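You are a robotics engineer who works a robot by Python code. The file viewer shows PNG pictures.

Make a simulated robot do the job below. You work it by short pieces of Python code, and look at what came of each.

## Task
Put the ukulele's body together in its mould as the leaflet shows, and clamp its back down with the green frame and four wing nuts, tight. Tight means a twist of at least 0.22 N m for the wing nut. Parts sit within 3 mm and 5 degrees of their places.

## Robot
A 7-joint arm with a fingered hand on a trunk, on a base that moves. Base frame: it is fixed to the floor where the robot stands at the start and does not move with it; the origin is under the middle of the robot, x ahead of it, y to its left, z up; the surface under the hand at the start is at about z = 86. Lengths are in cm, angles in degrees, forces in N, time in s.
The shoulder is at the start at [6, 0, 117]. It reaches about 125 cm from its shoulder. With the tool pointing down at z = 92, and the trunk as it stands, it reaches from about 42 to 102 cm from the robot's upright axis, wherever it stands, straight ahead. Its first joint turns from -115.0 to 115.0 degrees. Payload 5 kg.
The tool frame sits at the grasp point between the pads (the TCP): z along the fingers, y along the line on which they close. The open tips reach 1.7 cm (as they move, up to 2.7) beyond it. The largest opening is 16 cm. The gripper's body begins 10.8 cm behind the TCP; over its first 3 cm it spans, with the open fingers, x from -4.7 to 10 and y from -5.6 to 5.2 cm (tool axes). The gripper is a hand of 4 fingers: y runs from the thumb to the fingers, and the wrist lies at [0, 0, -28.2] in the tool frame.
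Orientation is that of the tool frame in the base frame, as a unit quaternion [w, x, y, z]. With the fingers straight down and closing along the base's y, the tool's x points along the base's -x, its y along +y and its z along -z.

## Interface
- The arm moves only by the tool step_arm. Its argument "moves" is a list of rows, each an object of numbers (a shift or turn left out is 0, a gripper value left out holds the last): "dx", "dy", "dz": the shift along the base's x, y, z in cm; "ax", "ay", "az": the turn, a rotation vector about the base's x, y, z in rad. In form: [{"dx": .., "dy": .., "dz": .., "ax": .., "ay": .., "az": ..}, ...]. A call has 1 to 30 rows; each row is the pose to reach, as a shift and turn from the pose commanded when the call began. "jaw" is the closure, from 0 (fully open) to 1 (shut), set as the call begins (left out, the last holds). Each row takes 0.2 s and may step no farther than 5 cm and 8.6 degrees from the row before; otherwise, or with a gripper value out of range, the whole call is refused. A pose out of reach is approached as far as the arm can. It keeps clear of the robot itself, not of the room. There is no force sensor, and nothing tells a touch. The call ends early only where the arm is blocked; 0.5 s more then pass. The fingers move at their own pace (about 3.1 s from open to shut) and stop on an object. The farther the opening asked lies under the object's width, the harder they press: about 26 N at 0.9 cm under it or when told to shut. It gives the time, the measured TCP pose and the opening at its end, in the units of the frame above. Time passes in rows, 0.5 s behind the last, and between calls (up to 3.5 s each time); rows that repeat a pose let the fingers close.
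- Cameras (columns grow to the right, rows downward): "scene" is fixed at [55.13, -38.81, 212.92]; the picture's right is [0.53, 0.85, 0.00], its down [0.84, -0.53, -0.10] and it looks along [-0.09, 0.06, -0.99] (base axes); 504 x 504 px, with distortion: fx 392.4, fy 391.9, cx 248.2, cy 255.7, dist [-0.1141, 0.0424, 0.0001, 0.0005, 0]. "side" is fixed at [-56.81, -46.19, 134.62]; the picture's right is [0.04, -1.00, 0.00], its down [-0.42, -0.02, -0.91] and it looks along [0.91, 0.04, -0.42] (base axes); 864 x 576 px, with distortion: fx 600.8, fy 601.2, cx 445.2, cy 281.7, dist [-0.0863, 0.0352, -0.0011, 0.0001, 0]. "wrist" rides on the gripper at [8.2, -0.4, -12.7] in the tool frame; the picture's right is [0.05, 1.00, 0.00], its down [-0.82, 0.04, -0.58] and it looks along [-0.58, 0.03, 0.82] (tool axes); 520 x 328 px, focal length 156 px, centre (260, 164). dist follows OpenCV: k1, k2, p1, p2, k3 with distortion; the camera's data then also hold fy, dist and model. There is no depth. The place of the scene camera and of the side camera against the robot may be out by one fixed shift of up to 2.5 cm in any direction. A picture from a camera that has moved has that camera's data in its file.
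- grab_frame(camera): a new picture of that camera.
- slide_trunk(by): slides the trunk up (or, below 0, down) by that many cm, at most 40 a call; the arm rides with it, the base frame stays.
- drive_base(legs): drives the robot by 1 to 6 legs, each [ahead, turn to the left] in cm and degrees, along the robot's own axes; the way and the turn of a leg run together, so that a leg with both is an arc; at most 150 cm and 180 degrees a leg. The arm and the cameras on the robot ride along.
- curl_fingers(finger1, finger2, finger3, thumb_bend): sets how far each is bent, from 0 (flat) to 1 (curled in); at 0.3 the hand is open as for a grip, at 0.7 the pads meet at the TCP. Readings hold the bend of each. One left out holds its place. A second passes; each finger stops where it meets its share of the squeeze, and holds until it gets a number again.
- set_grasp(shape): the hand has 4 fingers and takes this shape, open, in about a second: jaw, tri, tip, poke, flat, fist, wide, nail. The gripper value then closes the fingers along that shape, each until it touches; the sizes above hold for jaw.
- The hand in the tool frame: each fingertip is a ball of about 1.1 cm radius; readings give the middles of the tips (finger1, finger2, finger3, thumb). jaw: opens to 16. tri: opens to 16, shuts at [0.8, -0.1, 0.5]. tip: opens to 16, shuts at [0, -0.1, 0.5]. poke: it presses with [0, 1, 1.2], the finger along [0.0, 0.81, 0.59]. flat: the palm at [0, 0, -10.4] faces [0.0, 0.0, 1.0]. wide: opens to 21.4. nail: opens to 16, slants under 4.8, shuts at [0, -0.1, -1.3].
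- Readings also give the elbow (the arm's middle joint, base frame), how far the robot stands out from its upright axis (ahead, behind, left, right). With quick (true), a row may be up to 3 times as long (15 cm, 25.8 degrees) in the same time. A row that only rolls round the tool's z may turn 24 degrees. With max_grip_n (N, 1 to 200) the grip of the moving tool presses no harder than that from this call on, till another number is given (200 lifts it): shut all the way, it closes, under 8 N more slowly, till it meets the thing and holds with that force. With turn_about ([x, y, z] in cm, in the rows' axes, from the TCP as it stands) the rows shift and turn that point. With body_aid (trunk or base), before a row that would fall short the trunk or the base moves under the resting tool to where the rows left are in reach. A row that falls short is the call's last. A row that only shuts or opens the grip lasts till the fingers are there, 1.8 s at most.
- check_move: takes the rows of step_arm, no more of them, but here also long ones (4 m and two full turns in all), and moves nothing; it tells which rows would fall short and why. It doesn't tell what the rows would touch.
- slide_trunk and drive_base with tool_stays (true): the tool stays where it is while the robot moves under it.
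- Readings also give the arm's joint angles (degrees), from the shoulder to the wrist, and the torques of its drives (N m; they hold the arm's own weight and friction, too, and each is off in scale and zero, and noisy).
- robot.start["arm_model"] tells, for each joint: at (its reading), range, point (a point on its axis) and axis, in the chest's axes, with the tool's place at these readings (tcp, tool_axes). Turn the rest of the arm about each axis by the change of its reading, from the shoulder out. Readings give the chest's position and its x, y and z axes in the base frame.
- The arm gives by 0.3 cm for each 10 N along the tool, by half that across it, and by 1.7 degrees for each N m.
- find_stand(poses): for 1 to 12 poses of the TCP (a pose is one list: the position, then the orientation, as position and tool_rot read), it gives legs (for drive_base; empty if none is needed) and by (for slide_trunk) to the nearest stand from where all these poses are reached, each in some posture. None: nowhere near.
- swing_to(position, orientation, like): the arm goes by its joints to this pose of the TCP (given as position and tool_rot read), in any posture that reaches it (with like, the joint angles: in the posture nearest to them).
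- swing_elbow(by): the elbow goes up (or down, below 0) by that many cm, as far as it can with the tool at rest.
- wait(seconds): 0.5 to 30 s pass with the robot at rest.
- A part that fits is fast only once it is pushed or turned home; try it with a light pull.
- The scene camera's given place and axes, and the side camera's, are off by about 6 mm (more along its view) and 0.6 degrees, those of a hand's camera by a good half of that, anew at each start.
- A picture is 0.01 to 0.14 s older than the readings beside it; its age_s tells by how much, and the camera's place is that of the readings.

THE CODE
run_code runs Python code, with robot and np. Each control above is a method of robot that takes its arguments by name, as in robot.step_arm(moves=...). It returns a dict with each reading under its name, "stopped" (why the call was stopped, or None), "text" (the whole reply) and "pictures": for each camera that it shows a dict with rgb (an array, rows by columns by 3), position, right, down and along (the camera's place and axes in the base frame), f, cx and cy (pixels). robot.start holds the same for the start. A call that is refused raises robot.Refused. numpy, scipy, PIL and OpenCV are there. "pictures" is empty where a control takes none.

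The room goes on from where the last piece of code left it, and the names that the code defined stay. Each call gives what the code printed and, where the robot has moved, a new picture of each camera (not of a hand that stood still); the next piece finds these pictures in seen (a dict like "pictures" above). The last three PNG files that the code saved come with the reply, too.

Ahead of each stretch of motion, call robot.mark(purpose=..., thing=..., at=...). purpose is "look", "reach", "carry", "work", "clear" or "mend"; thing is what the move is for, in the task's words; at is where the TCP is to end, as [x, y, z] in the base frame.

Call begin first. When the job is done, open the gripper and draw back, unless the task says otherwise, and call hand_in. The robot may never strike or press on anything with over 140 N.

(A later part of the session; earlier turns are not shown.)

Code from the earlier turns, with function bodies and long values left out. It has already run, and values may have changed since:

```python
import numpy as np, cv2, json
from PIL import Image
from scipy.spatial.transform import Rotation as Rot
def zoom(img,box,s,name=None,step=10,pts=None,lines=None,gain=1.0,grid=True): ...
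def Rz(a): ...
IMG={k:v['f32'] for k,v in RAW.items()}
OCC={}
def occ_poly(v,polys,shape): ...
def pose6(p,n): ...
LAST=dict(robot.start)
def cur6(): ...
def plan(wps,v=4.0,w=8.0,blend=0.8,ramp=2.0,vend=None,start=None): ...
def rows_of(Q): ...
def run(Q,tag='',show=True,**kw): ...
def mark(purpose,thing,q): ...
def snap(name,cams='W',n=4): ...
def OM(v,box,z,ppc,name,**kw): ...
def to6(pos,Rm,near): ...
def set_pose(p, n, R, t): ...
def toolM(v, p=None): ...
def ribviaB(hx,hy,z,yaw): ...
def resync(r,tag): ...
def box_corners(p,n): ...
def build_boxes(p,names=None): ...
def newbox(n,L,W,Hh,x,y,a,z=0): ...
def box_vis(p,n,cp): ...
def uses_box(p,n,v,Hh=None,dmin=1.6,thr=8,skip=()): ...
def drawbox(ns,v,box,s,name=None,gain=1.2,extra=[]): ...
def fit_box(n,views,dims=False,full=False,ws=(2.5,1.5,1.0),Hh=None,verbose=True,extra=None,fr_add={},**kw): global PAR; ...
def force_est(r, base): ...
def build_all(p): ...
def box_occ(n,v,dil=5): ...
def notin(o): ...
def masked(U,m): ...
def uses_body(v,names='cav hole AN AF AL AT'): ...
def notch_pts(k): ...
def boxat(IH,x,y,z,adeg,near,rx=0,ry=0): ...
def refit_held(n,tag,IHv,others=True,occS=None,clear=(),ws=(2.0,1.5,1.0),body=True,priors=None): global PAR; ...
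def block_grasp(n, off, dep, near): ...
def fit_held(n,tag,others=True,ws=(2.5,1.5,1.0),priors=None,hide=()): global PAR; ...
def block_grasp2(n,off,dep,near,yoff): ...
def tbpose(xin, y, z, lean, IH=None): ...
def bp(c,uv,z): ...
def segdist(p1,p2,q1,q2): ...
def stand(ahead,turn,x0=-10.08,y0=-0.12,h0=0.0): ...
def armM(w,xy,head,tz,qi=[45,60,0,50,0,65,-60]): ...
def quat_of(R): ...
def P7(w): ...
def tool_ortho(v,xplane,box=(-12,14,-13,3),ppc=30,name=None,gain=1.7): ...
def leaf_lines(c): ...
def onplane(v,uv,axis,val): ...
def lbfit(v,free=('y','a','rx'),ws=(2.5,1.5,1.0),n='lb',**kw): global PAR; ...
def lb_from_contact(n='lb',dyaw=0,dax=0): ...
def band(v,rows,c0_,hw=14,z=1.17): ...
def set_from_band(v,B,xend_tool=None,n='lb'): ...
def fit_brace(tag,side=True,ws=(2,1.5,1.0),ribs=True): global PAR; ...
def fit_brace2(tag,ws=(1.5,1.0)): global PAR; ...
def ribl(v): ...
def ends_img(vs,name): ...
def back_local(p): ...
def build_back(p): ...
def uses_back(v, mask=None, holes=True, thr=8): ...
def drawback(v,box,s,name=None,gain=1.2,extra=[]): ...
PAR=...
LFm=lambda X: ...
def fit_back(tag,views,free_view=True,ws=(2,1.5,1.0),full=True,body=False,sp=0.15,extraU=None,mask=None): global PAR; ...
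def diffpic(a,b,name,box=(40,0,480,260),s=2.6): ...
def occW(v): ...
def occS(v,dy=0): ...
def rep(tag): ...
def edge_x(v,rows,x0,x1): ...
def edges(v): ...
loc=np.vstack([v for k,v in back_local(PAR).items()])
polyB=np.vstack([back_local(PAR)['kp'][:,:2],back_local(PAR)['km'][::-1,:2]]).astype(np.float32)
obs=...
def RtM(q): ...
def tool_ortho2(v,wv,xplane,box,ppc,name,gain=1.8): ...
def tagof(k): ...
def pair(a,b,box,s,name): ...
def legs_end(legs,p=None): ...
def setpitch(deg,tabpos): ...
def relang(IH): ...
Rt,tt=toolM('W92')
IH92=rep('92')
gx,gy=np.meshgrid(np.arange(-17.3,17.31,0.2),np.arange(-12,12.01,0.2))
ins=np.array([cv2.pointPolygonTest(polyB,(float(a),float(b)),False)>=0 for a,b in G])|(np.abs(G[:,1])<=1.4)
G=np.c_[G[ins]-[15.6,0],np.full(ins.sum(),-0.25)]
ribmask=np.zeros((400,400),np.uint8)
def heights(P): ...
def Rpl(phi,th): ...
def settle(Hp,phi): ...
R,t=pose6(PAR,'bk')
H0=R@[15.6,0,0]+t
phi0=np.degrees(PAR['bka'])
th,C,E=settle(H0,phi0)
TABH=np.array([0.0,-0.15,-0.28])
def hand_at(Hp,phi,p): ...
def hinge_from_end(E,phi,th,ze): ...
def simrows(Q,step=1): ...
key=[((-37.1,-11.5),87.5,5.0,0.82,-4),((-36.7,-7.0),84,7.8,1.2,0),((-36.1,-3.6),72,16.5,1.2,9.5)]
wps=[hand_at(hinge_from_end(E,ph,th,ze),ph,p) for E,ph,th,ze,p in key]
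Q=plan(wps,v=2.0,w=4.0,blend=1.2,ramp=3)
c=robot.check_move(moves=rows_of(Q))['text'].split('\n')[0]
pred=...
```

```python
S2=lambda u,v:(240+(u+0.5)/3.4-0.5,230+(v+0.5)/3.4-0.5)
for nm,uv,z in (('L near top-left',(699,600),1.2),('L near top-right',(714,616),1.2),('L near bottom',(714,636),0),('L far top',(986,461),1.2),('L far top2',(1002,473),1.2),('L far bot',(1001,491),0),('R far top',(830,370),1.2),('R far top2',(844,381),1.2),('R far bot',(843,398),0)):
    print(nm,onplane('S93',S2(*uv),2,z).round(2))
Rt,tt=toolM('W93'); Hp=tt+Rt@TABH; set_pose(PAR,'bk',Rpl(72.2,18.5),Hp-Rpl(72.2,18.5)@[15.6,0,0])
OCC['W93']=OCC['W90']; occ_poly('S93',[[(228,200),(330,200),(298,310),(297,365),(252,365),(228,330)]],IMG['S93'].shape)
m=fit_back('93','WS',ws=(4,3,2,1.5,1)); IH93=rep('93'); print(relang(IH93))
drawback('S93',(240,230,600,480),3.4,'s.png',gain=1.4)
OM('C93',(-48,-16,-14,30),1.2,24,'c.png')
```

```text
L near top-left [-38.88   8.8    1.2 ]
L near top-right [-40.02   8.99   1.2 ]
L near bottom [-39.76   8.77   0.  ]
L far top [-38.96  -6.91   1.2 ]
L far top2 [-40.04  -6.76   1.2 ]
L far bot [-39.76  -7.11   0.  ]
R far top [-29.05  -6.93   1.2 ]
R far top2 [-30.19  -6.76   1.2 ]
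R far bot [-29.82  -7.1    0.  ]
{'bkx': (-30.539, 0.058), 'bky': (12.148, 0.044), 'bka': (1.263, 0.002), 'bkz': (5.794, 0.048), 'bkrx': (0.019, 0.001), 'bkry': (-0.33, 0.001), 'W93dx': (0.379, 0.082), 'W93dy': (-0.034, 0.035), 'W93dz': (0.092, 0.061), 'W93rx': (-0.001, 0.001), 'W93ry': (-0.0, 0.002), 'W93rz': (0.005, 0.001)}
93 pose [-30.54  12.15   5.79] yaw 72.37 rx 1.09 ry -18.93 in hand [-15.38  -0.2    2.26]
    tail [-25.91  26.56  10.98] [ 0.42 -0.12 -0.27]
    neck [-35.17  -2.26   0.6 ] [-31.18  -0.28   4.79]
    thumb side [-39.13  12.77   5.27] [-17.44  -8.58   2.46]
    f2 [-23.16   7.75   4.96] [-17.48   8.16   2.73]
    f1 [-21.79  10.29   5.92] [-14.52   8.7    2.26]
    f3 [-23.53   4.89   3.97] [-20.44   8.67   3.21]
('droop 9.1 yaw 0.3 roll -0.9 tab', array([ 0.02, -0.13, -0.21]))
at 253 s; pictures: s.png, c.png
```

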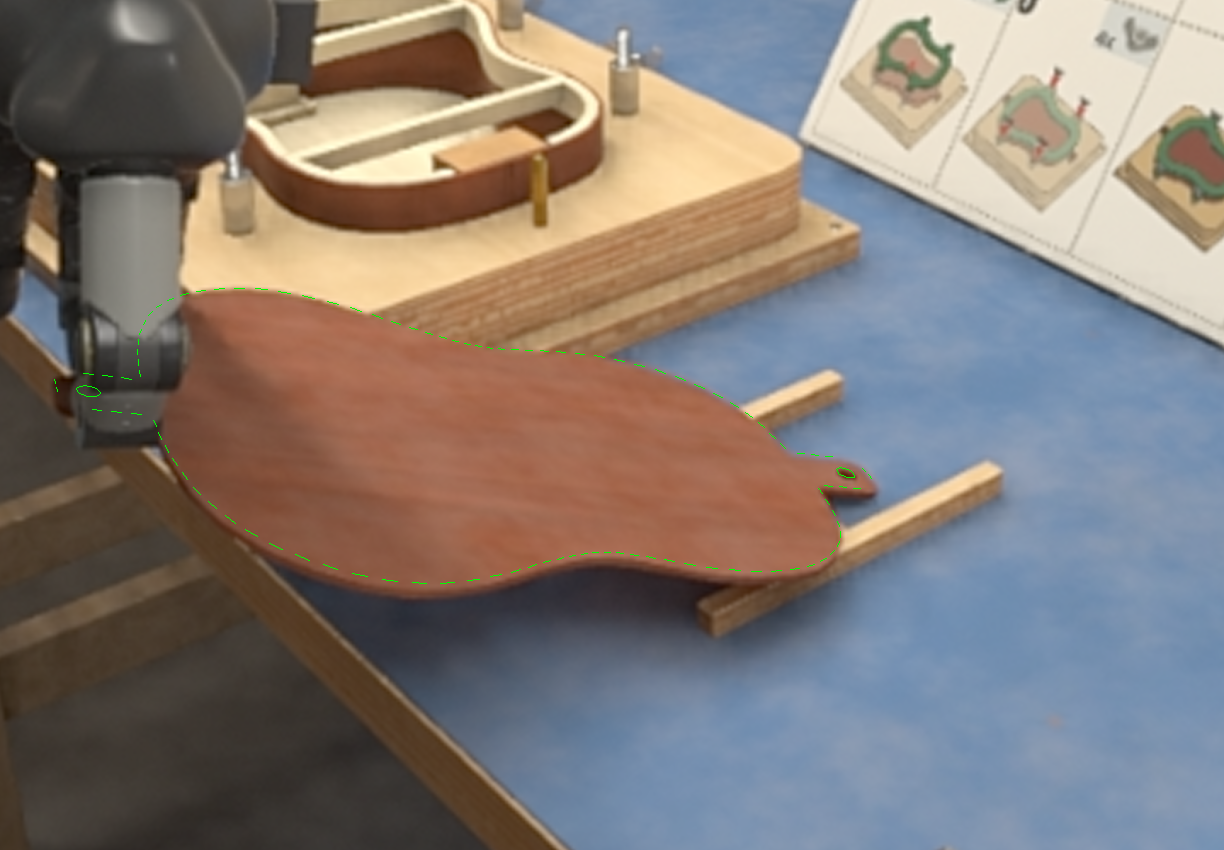

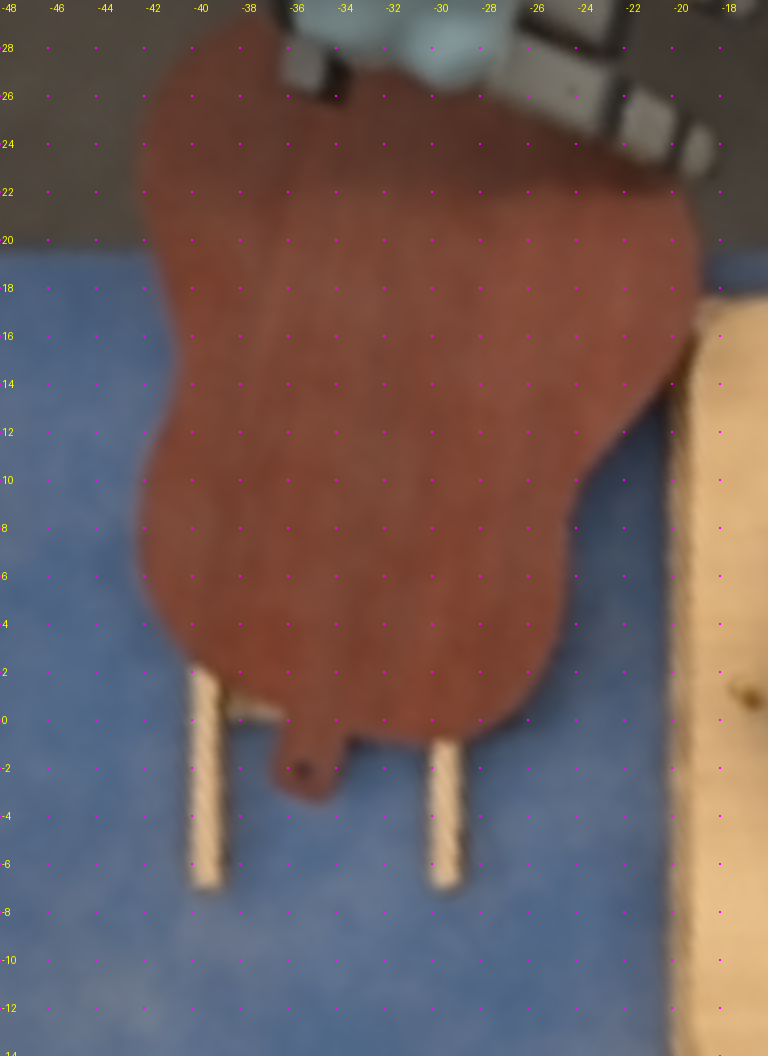

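```python
TABH=np.array([0.02,-0.13,-0.22])
_h0=heights
def heights(P):
    H=_h0(P); x,y=P[:,0],P[:,1]
    H['rest']=np.where((((x>-40.1)&(x<-38.9))|((x>-30.2)&(x<-29.0)))&(y>-7.1)&(y<9),1.2,-50.)
    H['bar']=np.where((x>-39)&(x<-30)&(y>0.2)&(y<1.8),1.2,-50.)
    H['pinN']=np.where(np.hypot(x+16.02,y)<0.3,9.26,-50.)
    return H
key=[((-35.3,-3.2),62,23.5,0.0,15.5),((-34.9,-2.9),45,28.5,0.0,21),((-34.2,-2.6),25,31.0,0.0,23),((-33.5,-2.3),7.5,30.3,0.0,22.3)]
wps=[hand_at(hinge_from_end(E,ph,th,ze),ph,p) for E,ph,th,ze,p in key]
Q=plan(wps,v=2.2,w=4.5,blend=1.2,ramp=3); print(len(Q)); simrows(Q,1)
```

```text
20
[ -25.9   26.2   10.6 -108.5    9.3   -3.2] phi 71.5 th 18.7 droop 8.9 end [-36.   -3.3   0.1] {'table': 0.1, 'rest': 0.2, 'mould': 1.6, 'bar': -0.0} tips 12.2 zt 8.6
[ -25.1   25.7   11.1 -110.1   10.    -3.9] phi 69.9 th 19.7 droop 9.0 end [-35.9  -3.3  -0. ] {'table': -0.0, 'rest': 0.1, 'mould': 1.5, 'bar': -0.1} tips 11.2 zt 9.0
[ -23.8   24.9   11.7 -112.8   11.2   -5. ] phi 67.2 th 20.9 droop 8.6 end [-35.8  -3.3  -0. ] {'table': -0.0, 'rest': 0.2, 'mould': 1.6, 'bar': 0.1} tips 9.6 zt 9.6
[ -22.1   23.8   12.5 -116.1   12.4   -6.5] phi 63.8 th 22.4 droop 8.4 end [-35.6  -3.3  -0. ] {'table': -0.0, 'rest': 0.3, 'mould': 1.8, 'bar': 0.2} tips 7.8 zt 10.3
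[ -20.6   22.7   13.3 -119.6   13.4   -8. ] phi 60.3 th 23.8 droop 8.2 end [-35.5  -3.3  -0. ] {'table': -0.0, 'rest': 0.4, 'mould': 1.9, 'bar': 0.2} tips 6.1 zt 11.0
[ -19.    21.5   13.9 -123.3   13.9   -9.6] phi 56.7 th 25.0 droop 8.1 end [-35.5  -3.3  -0. ] {'table': -0.0, 'rest': 0.5, 'mould': 2.0, 'bar': 0.3} tips 4.5 zt 11.5
[ -17.5   20.2   14.5 -127.1   14.3  -11.3] phi 52.9 th 26.2 droop 8.0 end [-35.4  -3.2  -0. ] {'table': -0.0, 'rest': 0.4, 'mould': 2.1, 'bar': 0.3} tips 3.4 zt 12.1
[ -16.1   18.8   15.  -130.9   14.4  -13. ] phi 49.0 th 27.2 droop 7.8 end [-35.3  -3.2  -0. ] {'table': -0.0, 'rest': 0.5, 'mould': 2.3, 'ribs': 2.4, 'bar': 0.4} tips 3.1 zt 12.6
[ -14.7   17.3   15.5 -134.9   14.2  -14.5] phi 45.1 th 28.2 droop 7.9 end [-35.2  -3.1  -0. ] {'table': -0.0, 'rest': 0.6, 'mould': 2.3, 'ribs': 2.1, 'bar': 0.5} tips 3.6 zt 13.0
[ -13.4   15.8   15.9 -138.8   13.7  -15.9] phi 41.1 th 28.9 droop 7.9 end [-35.1  -3.   -0. ] {'table': -0.0, 'rest': 0.6, 'mould': 2.2, 'ribs': 2.2, 'bar': 0.5} tips 4.7 zt 13.3
[ -12.2   14.2   16.2 -142.8   12.8  -17.2] phi 37.2 th 29.5 droop 8.1 end [-35.  -3.  -0.] {'table': -0.0, 'rest': 0.6, 'mould': 2.4, 'ribs': 2.2, 'pinN': 0.2, 'bar': 0.5} tips 6.2 zt 13.6
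[ -11.    12.6   16.4 -146.7   11.8  -18.3] phi 33.2 th 30.0 droop 8.2 end [-34.9  -2.9  -0. ] {'table': -0.0, 'rest': 0.7, 'mould': 2.4, 'ribs': 2.3, 'pinN': 0.6, 'bar': 0.6} tips 6.1 zt 13.8
[  -9.9   10.9   16.6 -150.7   10.7  -19.4] phi 29.3 th 30.4 droop 8.2 end [-34.7  -2.8  -0. ] {'table': -0.0, 'rest': 0.7, 'mould': 2.4, 'ribs': 2.4, 'pinN': 0.9, 'bar': 0.6} tips 6.3 zt 14.0
[  -8.9    9.2   16.8 -154.7    9.6  -20.3] phi 25.3 th 30.7 droop 8.2 end [-34.5  -2.7  -0. ] {'table': -0.0, 'rest': 0.7, 'mould': 2.4, 'pinN': 1.2, 'bar': 0.6} tips 6.7 zt 14.1
[  -8.     7.5   16.8 -158.7    8.2  -21. ] phi 21.3 th 30.8 droop 8.3 end [-34.3  -2.6  -0. ] {'table': -0.0, 'rest': 0.7, 'mould': 2.4, 'pinN': 1.4, 'bar': 0.6} tips 6.6 zt 14.1
[  -7.2    5.7   16.8 -162.6    6.7  -21.4] phi 17.4 th 30.7 droop 8.3 end [-34.2  -2.6  -0. ] {'table': -0.0, 'rest': 0.7, 'mould': 2.5, 'pinN': 1.3, 'bar': 0.6} tips 7.0 zt 14.1
[  -6.5    3.9   16.7 -166.6    5.2  -21.7] phi 13.4 th 30.6 droop 8.3 end [-34.   -2.5  -0. ] {'table': -0.0, 'rest': 0.7, 'mould': 2.4, 'pinN': 1.3, 'bar': 0.6} tips 5.7 zt 14.0
[  -5.9    2.5   16.7 -169.9    3.9  -21.9] phi 10.1 th 30.5 droop 8.2 end [-33.7  -2.4  -0. ] {'table': -0.0, 'rest': 0.6, 'pinN': 1.0, 'bar': 0.6} tips 4.7 zt 14.0
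[  -5.5    1.6   16.6 -171.8    3.2  -22.1] phi 8.2 th 30.4 droop 8.1 end [-33.6  -2.3  -0. ] {'table': -0.0, 'rest': 0.6, 'mould': 2.5, 'pinN': 0.9, 'bar': 0.6} tips 4.1 zt 13.9
[  -5.4    1.3   16.6 -172.5    2.9  -22.1] phi 7.5 th 30.3 droop 8.0 end [-33.5  -2.3  -0. ] {'table': -0.0, 'rest': 0.6, 'pinN': 0.9, 'bar': 0.6} tips 4.0 zt 13.9
at 253 s; pictures: none, as the robot has not moved
```

```python
PIN=np.array([-16.02,0,9.26])
def hinge_from_pin(s,phi,th): return PIN+Rpl(phi,th)@[s,0,0.25]
key=[((-35.3,-3.2),62,24.0,0.0,16),((-34.9,-2.9),45,29.5,0.0,22),((-34.3,-2.6),25,31.3,0.0,23.3),((-33.5,-2.3),10,30.0,0.0,22)]
wps=[hand_at(hinge_from_end(E,ph,th,ze),ph,p) for E,ph,th,ze,p in key]
wps+=[hand_at(hinge_from_pin(s,ph,th),ph,p) for s,ph,th,p in ((14.5,5.5,25.5,18),(17.5,3.5,17,9),(22,1.5,9.5,1),(28.4,0,4.0,-6))]
Q=plan(wps,v=2.0,w=4.2,blend=1.2,ramp=3); print(len(Q))
def simrows(Q,step=1):
    tips=np.array(LAST['fingertips'])
    for q in Q[::step]:
        Rt=RtM(q); Hp=q[:3]+Rt@TABH; phi=np.degrees(np.arctan2(Rt[0,1],-Rt[1,1]))
        th,C,E=settle(Hp,phi); p=np.degrees(np.arcsin(Rt[2,0])); T=tips@Rt.T+q[:3]
        dt=min(np.hypot(np.hypot(*(a[:2]-b[:2])),max(a[2]-b[2],0))-1.1-0.4 for a in T for b in obs)
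        pp=Rpl(phi,th).T@(PIN-Hp)+[15.6,0,0]
        print(q.round(1),'th %.1f droop %.1f'%(th,th-p),'end',E.round(1),'pin at',pp[:2].round(1),{k:round(float(v),1) for k,v in C.items() if v<1.5},'tips %.1f zt %.1f'%(dt,T[:,2].min()-1.1))
simrows(Q[6:],1)
idx=np.unique(np.linspace(0,len(Q)-1,30).round().astype(int)); print(robot.check_move(moves=rows_of(Q[idx]))['text'].split('\n')[0])
```

```text
30
[ -18.3   20.6   14.6 -125.3   14.7  -11. ] th 26.4 droop 8.1 end [-35.5  -3.3  -0. ] pin at [ -0.7 -13.9] {'table': -0.0, 'rest': 0.5, 'bar': 0.4} tips 4.1 zt 12.2
[ -17.    19.4   15.2 -128.9   15.   -12.6] th 27.5 droop 7.9 end [-35.4  -3.2  -0. ] pin at [ -0. -13.] {'table': -0.0, 'rest': 0.5, 'bar': 0.4} tips 3.5 zt 12.7
[ -15.6   18.1   15.7 -132.5   15.   -14.2] th 28.5 droop 7.8 end [-35.2  -3.1  -0. ] pin at [  0.6 -12.1] {'table': -0.0, 'rest': 0.6, 'bar': 0.5} tips 3.6 zt 13.1
[ -14.4   16.7   16.1 -136.2   14.7  -15.6] th 29.3 droop 7.8 end [-35.1  -3.   -0. ] pin at [  1.1 -11. ] {'table': -0.0, 'rest': 0.7, 'bar': 0.6} tips 4.3 zt 13.5
[ -13.2   15.2   16.4 -140.    14.   -16.9] th 29.9 droop 8.0 end [-35.1  -3.   -0. ] pin at [ 1.7 -9.9] {'table': -0.0, 'rest': 0.7, 'pinN': 0.3, 'bar': 0.6} tips 5.5 zt 13.8
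[ -12.1   13.7   16.6 -143.8   13.   -18. ] th 30.3 droop 8.1 end [-35.  -3.  -0.] pin at [ 2.1 -8.8] {'table': -0.0, 'rest': 0.7, 'pinN': 0.6, 'bar': 0.6} tips 6.7 zt 13.9
[ -11.    12.2   16.8 -147.5   12.   -19. ] th 30.7 droop 8.2 end [-34.9  -2.9  -0. ] pin at [ 2.5 -7.7] {'table': -0.0, 'rest': 0.7, 'pinN': 0.9, 'bar': 0.6} tips 6.4 zt 14.1
[  -9.9   10.6   16.9 -151.3   10.8  -19.9] th 30.9 droop 8.2 end [-34.7  -2.8  -0. ] pin at [ 2.7 -6.5] {'table': -0.0, 'rest': 0.7, 'pinN': 1.2, 'bar': 0.6} tips 6.6 zt 14.2
[  -8.9    9.    16.9 -155.1    9.6  -20.7] th 31.0 droop 8.2 end [-34.5  -2.7  -0. ] pin at [ 2.8 -5.3] {'table': -0.0, 'rest': 0.7, 'pinN': 1.3, 'bar': 0.6} tips 6.8 zt 14.2
[  -8.     7.4   16.9 -158.9    8.2  -21.1] th 30.9 droop 8.2 end [-34.3  -2.6  -0. ] pin at [ 2.9 -4.1] {'table': -0.0, 'rest': 0.7, 'pinN': 1.4, 'bar': 0.6} tips 6.7 zt 14.2
[  -7.1    5.8   16.7 -162.6    6.8  -21.3] th 30.6 droop 8.3 end [-34.1  -2.5  -0. ] pin at [ 2.9 -3. ] {'table': -0.0, 'rest': 0.7, 'pinN': 1.2, 'bar': 0.6} tips 6.9 zt 14.1
[  -6.1    4.2   16.5 -166.4    5.2  -21.1] th 30.2 droop 8.5 end [-33.7  -2.4  -0. ] pin at [ 2.7 -1.8] {'table': -0.0, 'rest': 0.6, 'pinN': 1.0, 'bar': 0.6} tips 5.9 zt 13.9
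[  -4.9    2.7   16.2 -170.     3.7  -20.1] th 29.5 droop 9.1 end [-33.   -2.1  -0. ] pin at [ 2.2 -0.9] {'table': -0.0, 'rest': 0.3, 'pinN': 0.3, 'bar': 0.5} tips 4.7 zt 13.6
[  -3.3    1.7   15.7 -172.9    2.4  -17.7] th 26.2 droop 8.3 end [-32.6  -1.8   1.1] pin at [ 1.2 -0.3] {'table': 1.1, 'rest': 1.1, 'pinN': -0.0} tips 4.2 zt 13.2
[  -1.6    1.2   15.1 -174.9    1.5  -14.3] th 21.6 droop 7.2 end [-32.   -1.4   3. ] pin at [-0. -0.] {'pinN': -0.0} tips 4.4 zt 12.8
[   0.2    0.9   14.5 -176.1    0.9  -10.6] th 17.8 droop 7.2 end [-31.   -1.1   4.5] pin at [-1.5  0.1] {'pinN': -0.0, 'stud': 1.1} tips 5.3 zt 12.4
[   2.     0.8   14.  -177.     0.5   -7.1] th 14.5 droop 7.4 end [-29.7  -0.8   5.7] pin at [-3.1  0.1] {'pinN': -0.0, 'stud': 0.7} tips 5.0 zt 12.0
[   3.9    0.6   13.4 -177.7    0.3   -4. ] th 11.8 droop 7.8 end [-28.2  -0.5   6.7] pin at [-4.8  0.1] {'ribs': 1.5, 'pinN': -0.0, 'stud': 0.5} tips 4.3 zt 11.7
[   5.7    0.4   12.9 -178.4    0.1   -1.4] th 9.5 droop 8.1 end [-26.7  -0.4   7.5] pin at [-6.5  0.1] {'ribs': 1.4, 'pinN': -0.0} tips 4.3 zt 11.3
[   7.6    0.3   12.4 -178.9    0.     0.9] th 7.6 droop 8.5 end [-25.   -0.2   8.1] pin at [-8.3  0.1] {'ribs': 1.3, 'pinN': -0.0} tips 3.9 zt 10.9
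[   9.5    0.1   12.  -179.4    0.     3. ] th 6.0 droop 9.0 end [-23.2  -0.1   8.5] pin at [-10.1   0. ] {'ribs': 1.2, 'pinN': -0.0} tips 3.2 zt 10.3
[  11.    -0.    11.6 -179.7    0.     4.7] th 4.9 droop 9.6 end [-21.7  -0.1   8.7] pin at [-11.6   0. ] {'ribs': 1.2, 'pinN': -0.0} tips 3.1 zt 9.9
[  11.9   -0.1   11.4 -179.9    0.     5.7] th 4.2 droop 9.9 end [-20.8  -0.    8.9] pin at [-12.5   0. ] {'ribs': 1.2, 'pinN': -0.0} tips 3.3 zt 9.6
[  12.3   -0.1   11.3 -180.    -0.     6. ] th 4.0 droop 10.0 end [-20.5  -0.    8.9] pin at [-12.8   0. ] {'ribs': 1.2, 'pinN': -0.0} tips 3.4 zt 9.5
every row is in reach
at 253 s; pictures: scene, wrist, side
```

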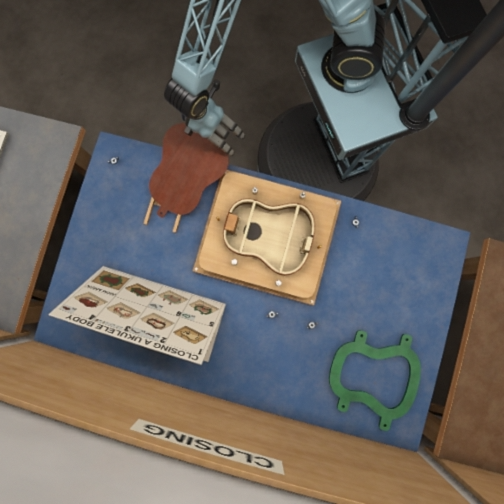

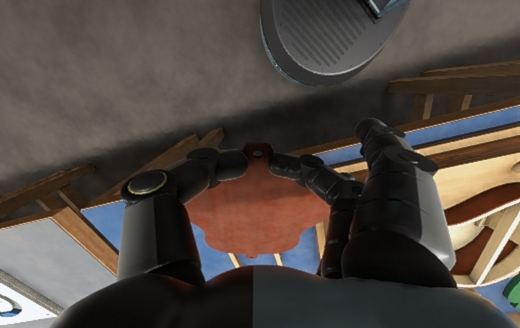

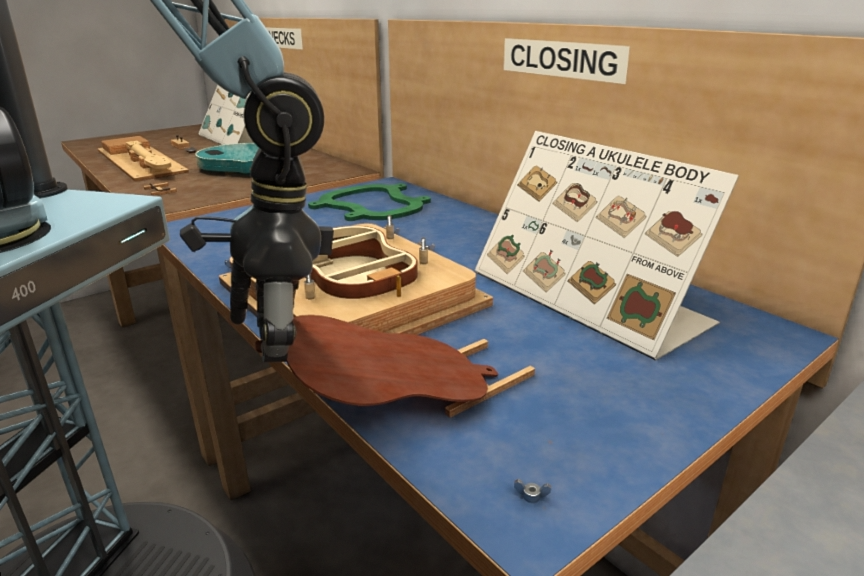

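```python
key=[((-35.3,-3.2),62,24.0,0.0,16),((-34.9,-2.9),45,29.7,0.0,22),((-34.3,-2.6),25,31.3,0.0,23.3),((-33.4,-2.3),8,29.8,0.0,21.8)]
wps=[hand_at(hinge_from_end(E,ph,th,ze),ph,p) for E,ph,th,ze,p in key]
Q=plan(wps,v=2.1,w=4.4,blend=1.2,ramp=3); print(len(Q))
r=run(np.vstack([Q,Q[-1:]]),'swing'); print(r['fingertips'])
snap('94','WSC'); pred('94')
drawback('W94',(150,110,370,280),5.5,'w.png',gain=1.6); drawback('S94',(240,200,560,420),3.8,'s.png',gain=1.4)
```

```text
20
swing t257.6 M [  -5.06    1.71   16.4  -171.71    3.12  -21.38] err [0.11 0.18 0.04 0.29 0.08 0.21] gap 1.33 q [1.7, 27.9, 35.6, 116.0, 3.9, 51.8, -32.0] tau [0.15, -27.12, 5.68, -9.14, 0.09, 0.6, 0.18] 
[[3.04, 9.53, 0.37], [0.08, 1.82, -1.04], [-3.02, 9.52, 0.46], [0.06, -2.2, -1.35]]
pred phi 8.2 th 30.2 [-33.06  -2.18  -0.03]
at 258 s; pictures: scene, wrist, side, w.png, s.png
```

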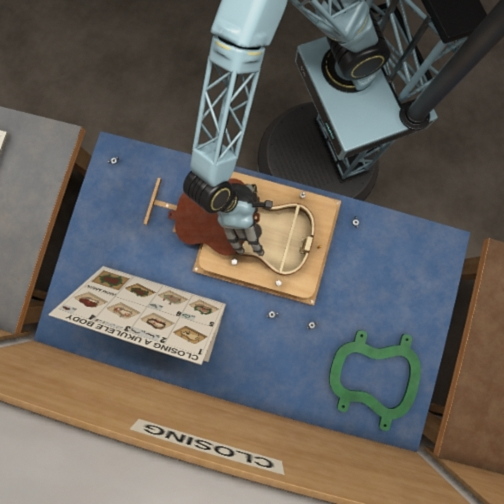

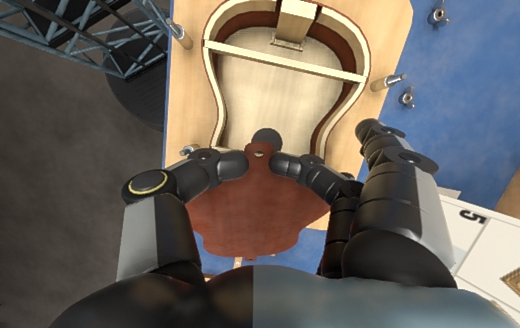

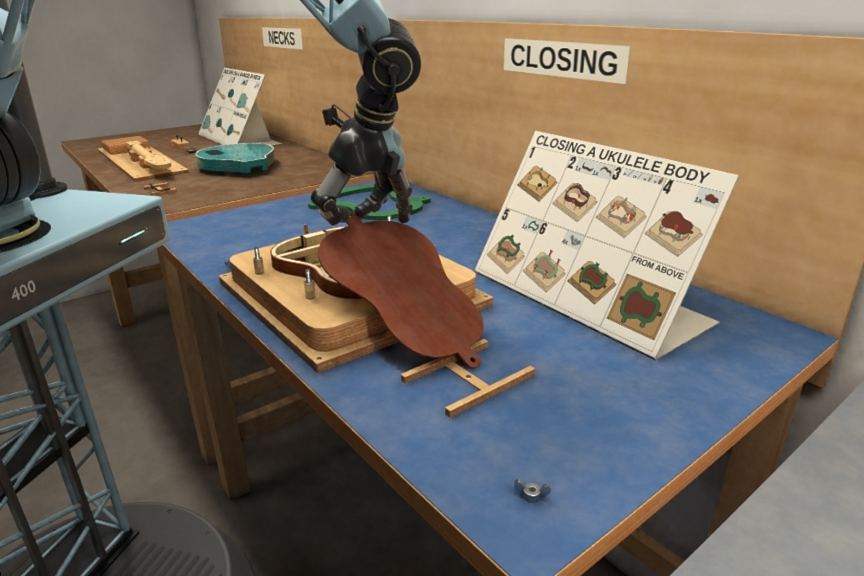

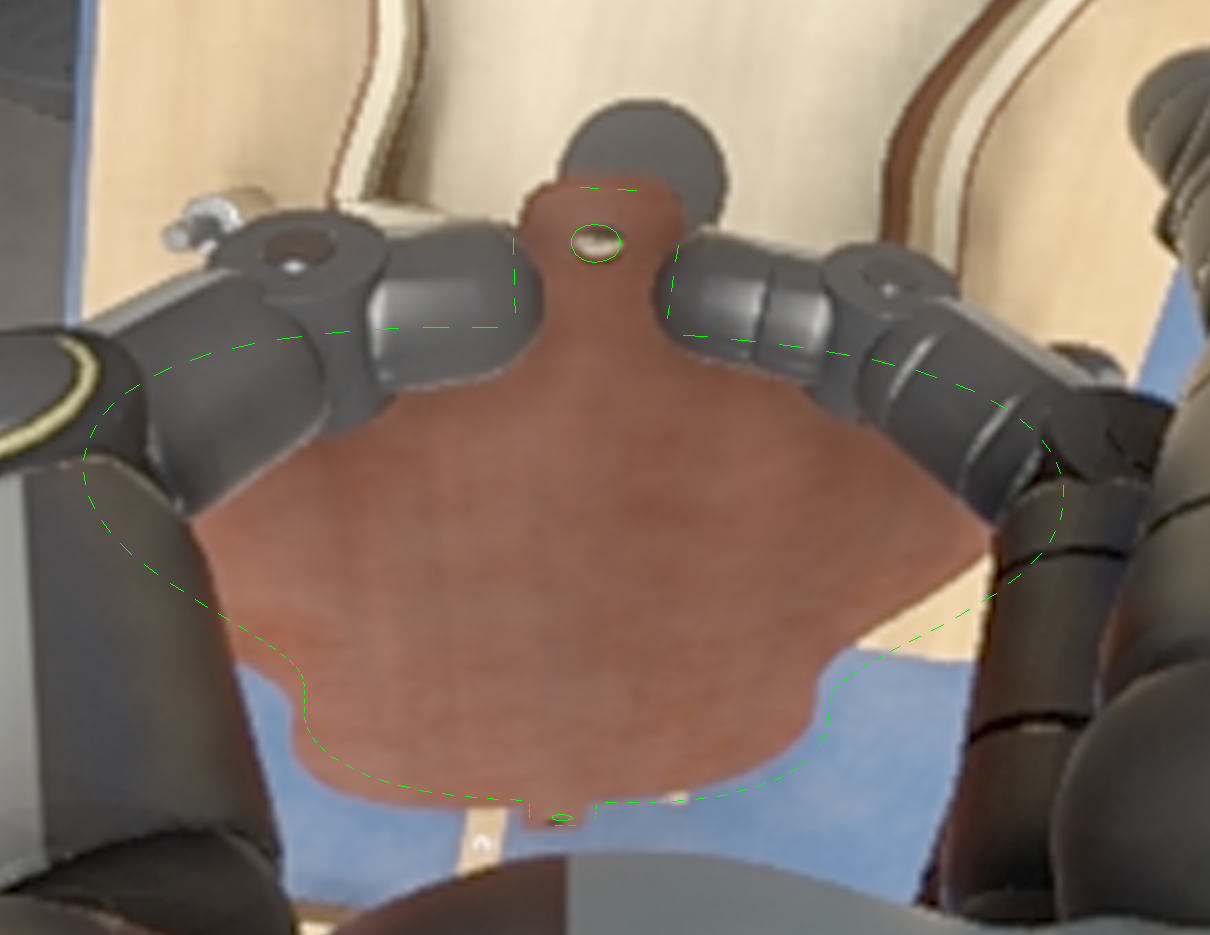

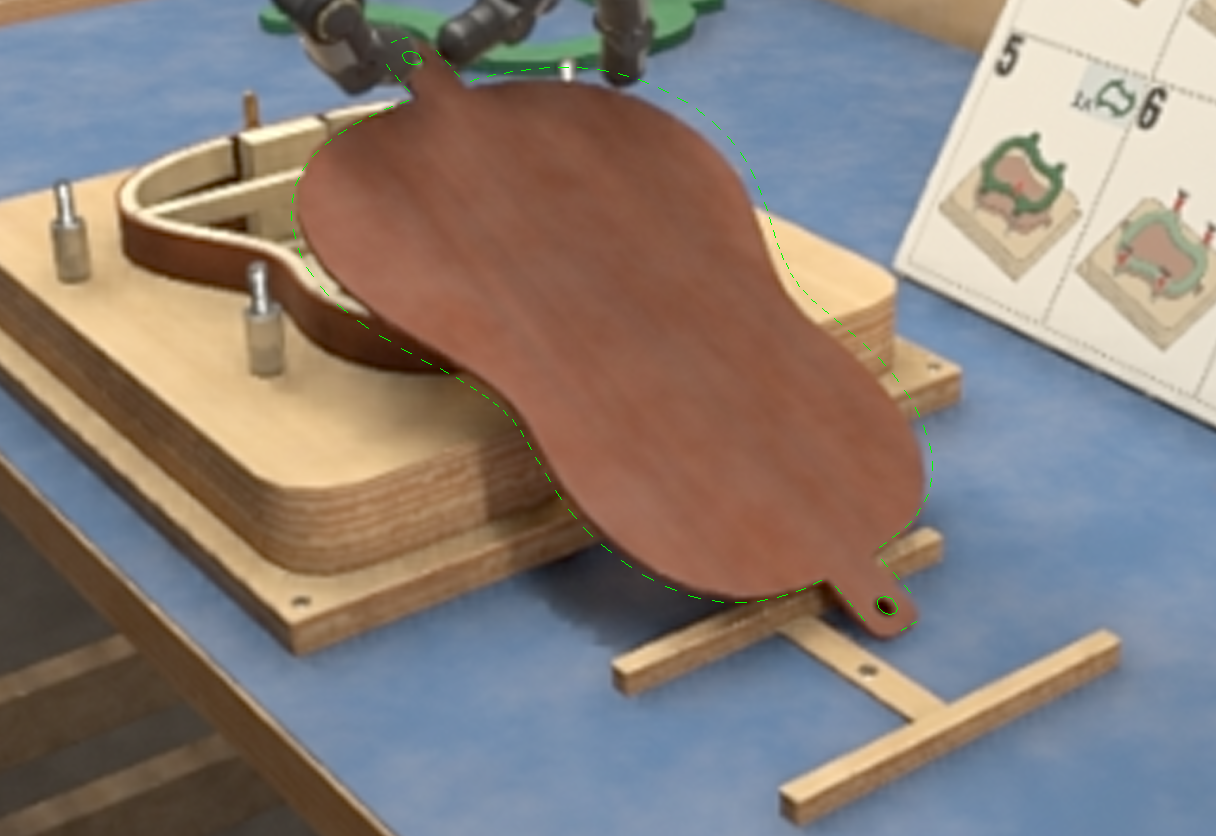

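```python
R,t=pose6(PAR,'bk'); Hp=R@[15.6,0,0]+t; R=R@Rot.from_rotvec([np.radians(4),0,0]).as_matrix(); set_pose(PAR,'bk',R,Hp-R@[15.6,0,0])
OCC['W94']=OCC['W90']; occ_poly('S94',[[(300,150),(420,150),(412,224),(396,224),(380,214),(355,220),(330,228),(305,215)]],IMG['S94'].shape)
m=fit_back('94','WS',ws=(5,4,3,2,1.5,1)); IH94=rep('94'); print(relang(IH94))
R,t=pose6(PAR,'bk'); print('pin in plate',(R.T@(PIN-t)).round(2))
def pair3(tags,box,s,name):
    ims=[zoom(IMG[a],box,s,gain=1.9,grid=False) for a in tags]
    im=Image.new('RGB',(ims[0].width,(ims[0].height+4)*len(ims)))
    for i,a in enumerate(ims): im.paste(a,(0,i*(a.height+4)))
    im.save(name)
pair3(['W91','W93','W94'],(215,138,305,178),9,'w.png'); drawback('S94',(300,185,420,260),10,'s.png',gain=1.8)
```

```text
{'bkx': (-18.21, 0.046), 'bky': (-0.25, 0.032), 'bka': (0.153, 0.001), 'bkz': (8.806, 0.027), 'bkrx': (0.096, 0.001), 'bkry': (-0.52, 0.001), 'W94dx': (0.317, 0.063), 'W94dy': (-0.074, 0.038), 'W94dz': (-0.144, 0.04), 'W94rx': (-0.0, 0.001), 'W94ry': (0.002, 0.002), 'W94rz': (0.005, 0.001)}
94 pose [-18.21  -0.25   8.81] yaw 8.74 rx 5.52 ry -29.78 in hand [-15.39  -0.22   2.03]
    tail [-4.42  1.47 16.74] [ 0.45  0.07 -0.2 ]
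    neck [-32.    -1.97   0.87] [-31.23  -0.52   4.26]
    thumb side [-21.49   7.73   8.53] [-17.42  -8.59   1.54]
    f2 [-18.55  -8.68   7.  ] [-17.51   8.07   3.1 ]
    f1 [-15.87  -8.88   8.43] [-14.54   8.66   2.73]
    f3 [-21.04  -9.52   5.46] [-20.48   8.55   3.57]
('droop 8.0 yaw 1.1 roll -5.3 tab', array([ 0.06,  0.06, -0.15]))
pin in plate [ 2.14 -0.1  -0.69]
at 258 s; pictures: w.png, s.png
```

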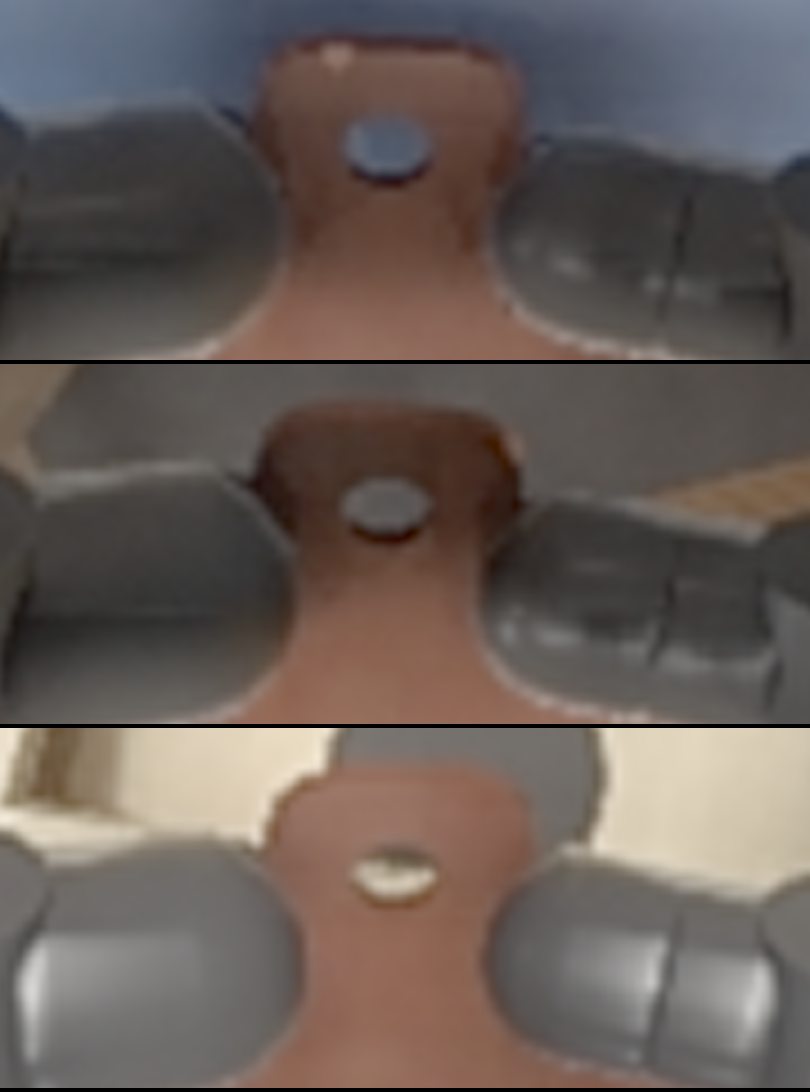

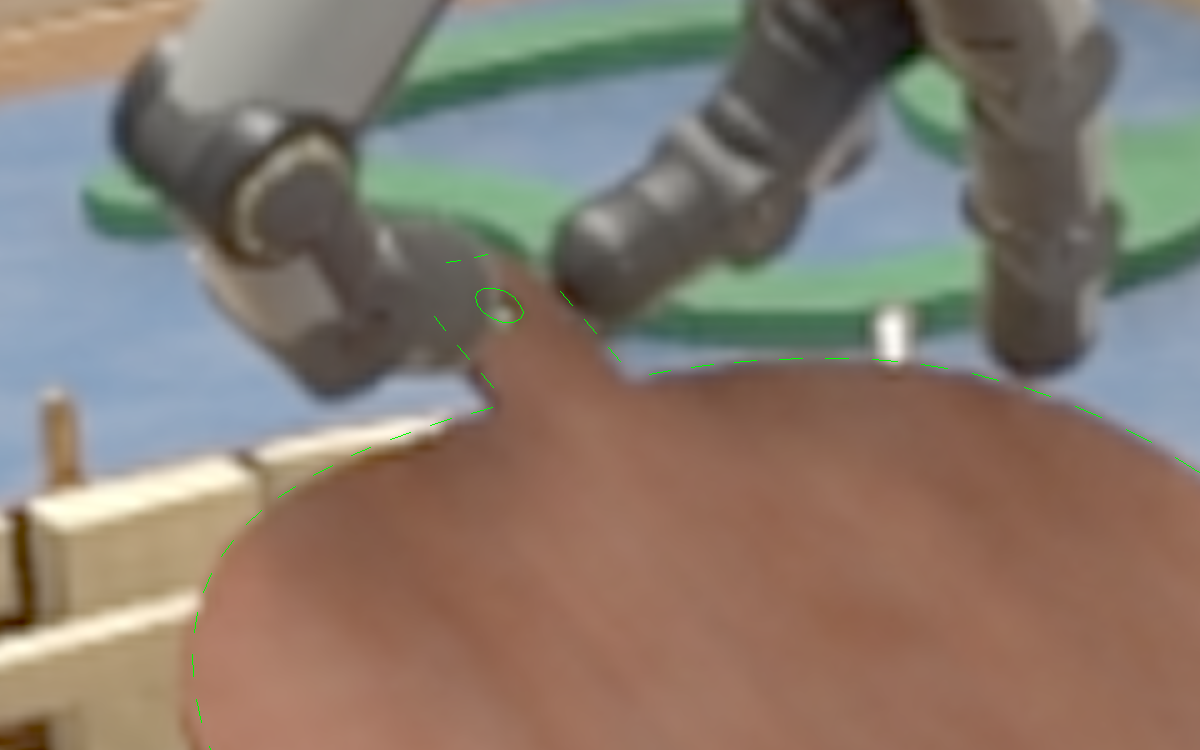

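```python
def Ry_(d): return Rot.from_rotvec([0,np.radians(d),0]).as_matrix()
def droop_of(IH): return np.degrees(np.arcsin(-IH[0][2,0]))
def hand_pl(IH,Hp,phi,th,droop,roll=0,near=-180):
    Rrel=Ry_(droop-droop_of(IH))@IH[0]; tab=IH[0]@[15.6,0,0]+IH[1]
    Rp=Rpl(phi,th)@Rot.from_rotvec([np.radians(roll),0,0]).as_matrix(); Rt=Rp@Rrel.T
    return to6(np.array(Hp)-Rt@tab,Rt,near)
print(droop_of(IH94), np.degrees(np.arcsin(-(Ry_(2)@IH94[0])[2,0])))
R,t=pose6(PAR,'bk'); print('now',hand_pl(IH94,R@[15.6,0,0]+t,7.2,29.6,8,5.5).round(2),cur6().round(2),toolM('W94')[1].round(2))
wps=[hand_pl(IH94,hinge_from_pin(s,ph,th),ph,th,d,ro) for s,ph,th,d,ro in ((14.5,5.5,26,7.5,2.5),(17.5,3.5,19,7,0),(22,1.5,11.8,8,0),(28.4,0,4.2,10,0))]
print(np.round(wps,2))
Q=plan(wps,v=1.8,w=3.8,blend=1.2,ramp=3); print(len(Q))
tabv=IH94[0]@[15.6,0,0]+IH94[1]
for q in Q[::2]:
    Rt=RtM(q); Hp=q[:3]+Rt@tabv; y=(Rt@IH94[0])[:,1]; phi=np.degrees(np.arctan2(-y[0],y[1])); th,C,E=settle(Hp,phi)
    print(q.round(1),'th %.1f roll %.1f'%(th,np.degrees(np.arcsin(y[2]))),'pin at',(Rpl(phi,th).T@(PIN-Hp)+[15.6,0,0])[:2].round(1),{k:round(float(v),1) for k,v in C.items() if v<2})
```

```text
8.024086289419808 10.023741129079218
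now [  -4.78    1.49   16.38 -171.7     2.82  -21.42] [  -5.17    1.54   16.36 -172.      3.03  -21.59] [-4.78  1.49 16.38]
[[  -3.17    1.29   15.68 -174.28   -1.12  -18.67]
 [   0.39    1.05   15.03 -176.66   -4.63  -12.24]
 [   5.41    0.61   13.85 -178.37   -5.24   -3.89]
 [  12.21    0.05   11.44 -179.61   -5.36    5.83]]
14
[  -4.9    1.5   16.3 -172.2    2.6  -21.2] th 29.6 roll 4.8 pin at [2.3 0.4] {'table': -0.0, 'rest': 0.4, 'mould': 1.8, 'pinN': 0.4, 'bar': 0.7}
[  -3.     1.3   15.8 -174.    -0.5  -18.2] th 25.6 roll 2.8 pin at [0.9 0.3] {'table': 1.5, 'rest': 1.3, 'mould': 1.9, 'pinN': -0.0}
[   0.2    1.1   15.  -176.3   -3.8  -12.7] th 19.0 roll 0.7 pin at [-1.7  0.2] {'ribs': 1.8, 'pinN': -0.0, 'stud': 1.3}
[   3.5    0.8   14.3 -177.6   -4.9   -7.2] th 14.1 roll 0.1 pin at [-4.6  0.1] {'ribs': 1.6, 'pinN': -0.1, 'stud': 0.9}
[   6.7    0.5   13.4 -178.5   -5.2   -2.2] th 10.0 roll 0.1 pin at [-7.5  0. ] {'ribs': 1.4, 'pinN': -0.0}
[   9.8    0.2   12.3 -179.2   -5.3    2.4] th 6.4 roll 0.0 pin at [-10.5  -0. ] {'ribs': 1.3, 'pinN': -0.0}
[  11.9    0.1   11.5 -179.6   -5.4    5.5] th 4.5 roll -0.0 pin at [-12.5  -0.1] {'ribs': 1.2, 'pinN': -0.0}
at 258 s; pictures: none, as the robot has not moved
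```

```python
OFF=np.array([0.3,-0.1,0,0,0,0])
Q=plan([w-OFF for w in wps],v=1.8,w=3.8,blend=1.2,ramp=3)
r=run(np.vstack([Q,Q[-1:]]),'slide',max_grip_n=12); print(r['fingertips'])
snap('95','WSC')
Rt,tt=toolM('W95'); Rrel=Ry_(2)@IH94[0]; Rp=Rt@Rrel; Hp=tt+Rt@tabv; set_pose(PAR,'bk',Rp,Hp-Rp@[15.6,0,0])
drawback('W95',(150,110,370,280),5.5,'w.png',gain=1.6); drawback('S95',(240,180,460,320),5.5,'s.png',gain=1.4)
```

```text
slide t260.9 M [  12.03    0.18   11.52 -179.49   -5.67    5.8 ] err [ 0.12  0.03  0.08  0.12 -0.31 -0.03] gap 1.42 q [-45.5, 20.6, 15.8, 128.5, -25.3, 29.0, 28.4] tau [-0.14, -26.17, 2.34, -8.54, -0.78, 0.29, 0.21] 
[[3.04, 9.53, 0.37], [-0.04, 1.79, -1.09], [-3.02, 9.52, 0.46], [0.06, -2.2, -1.35]]
at 261 s; pictures: scene, wrist, side, w.png, s.png
```

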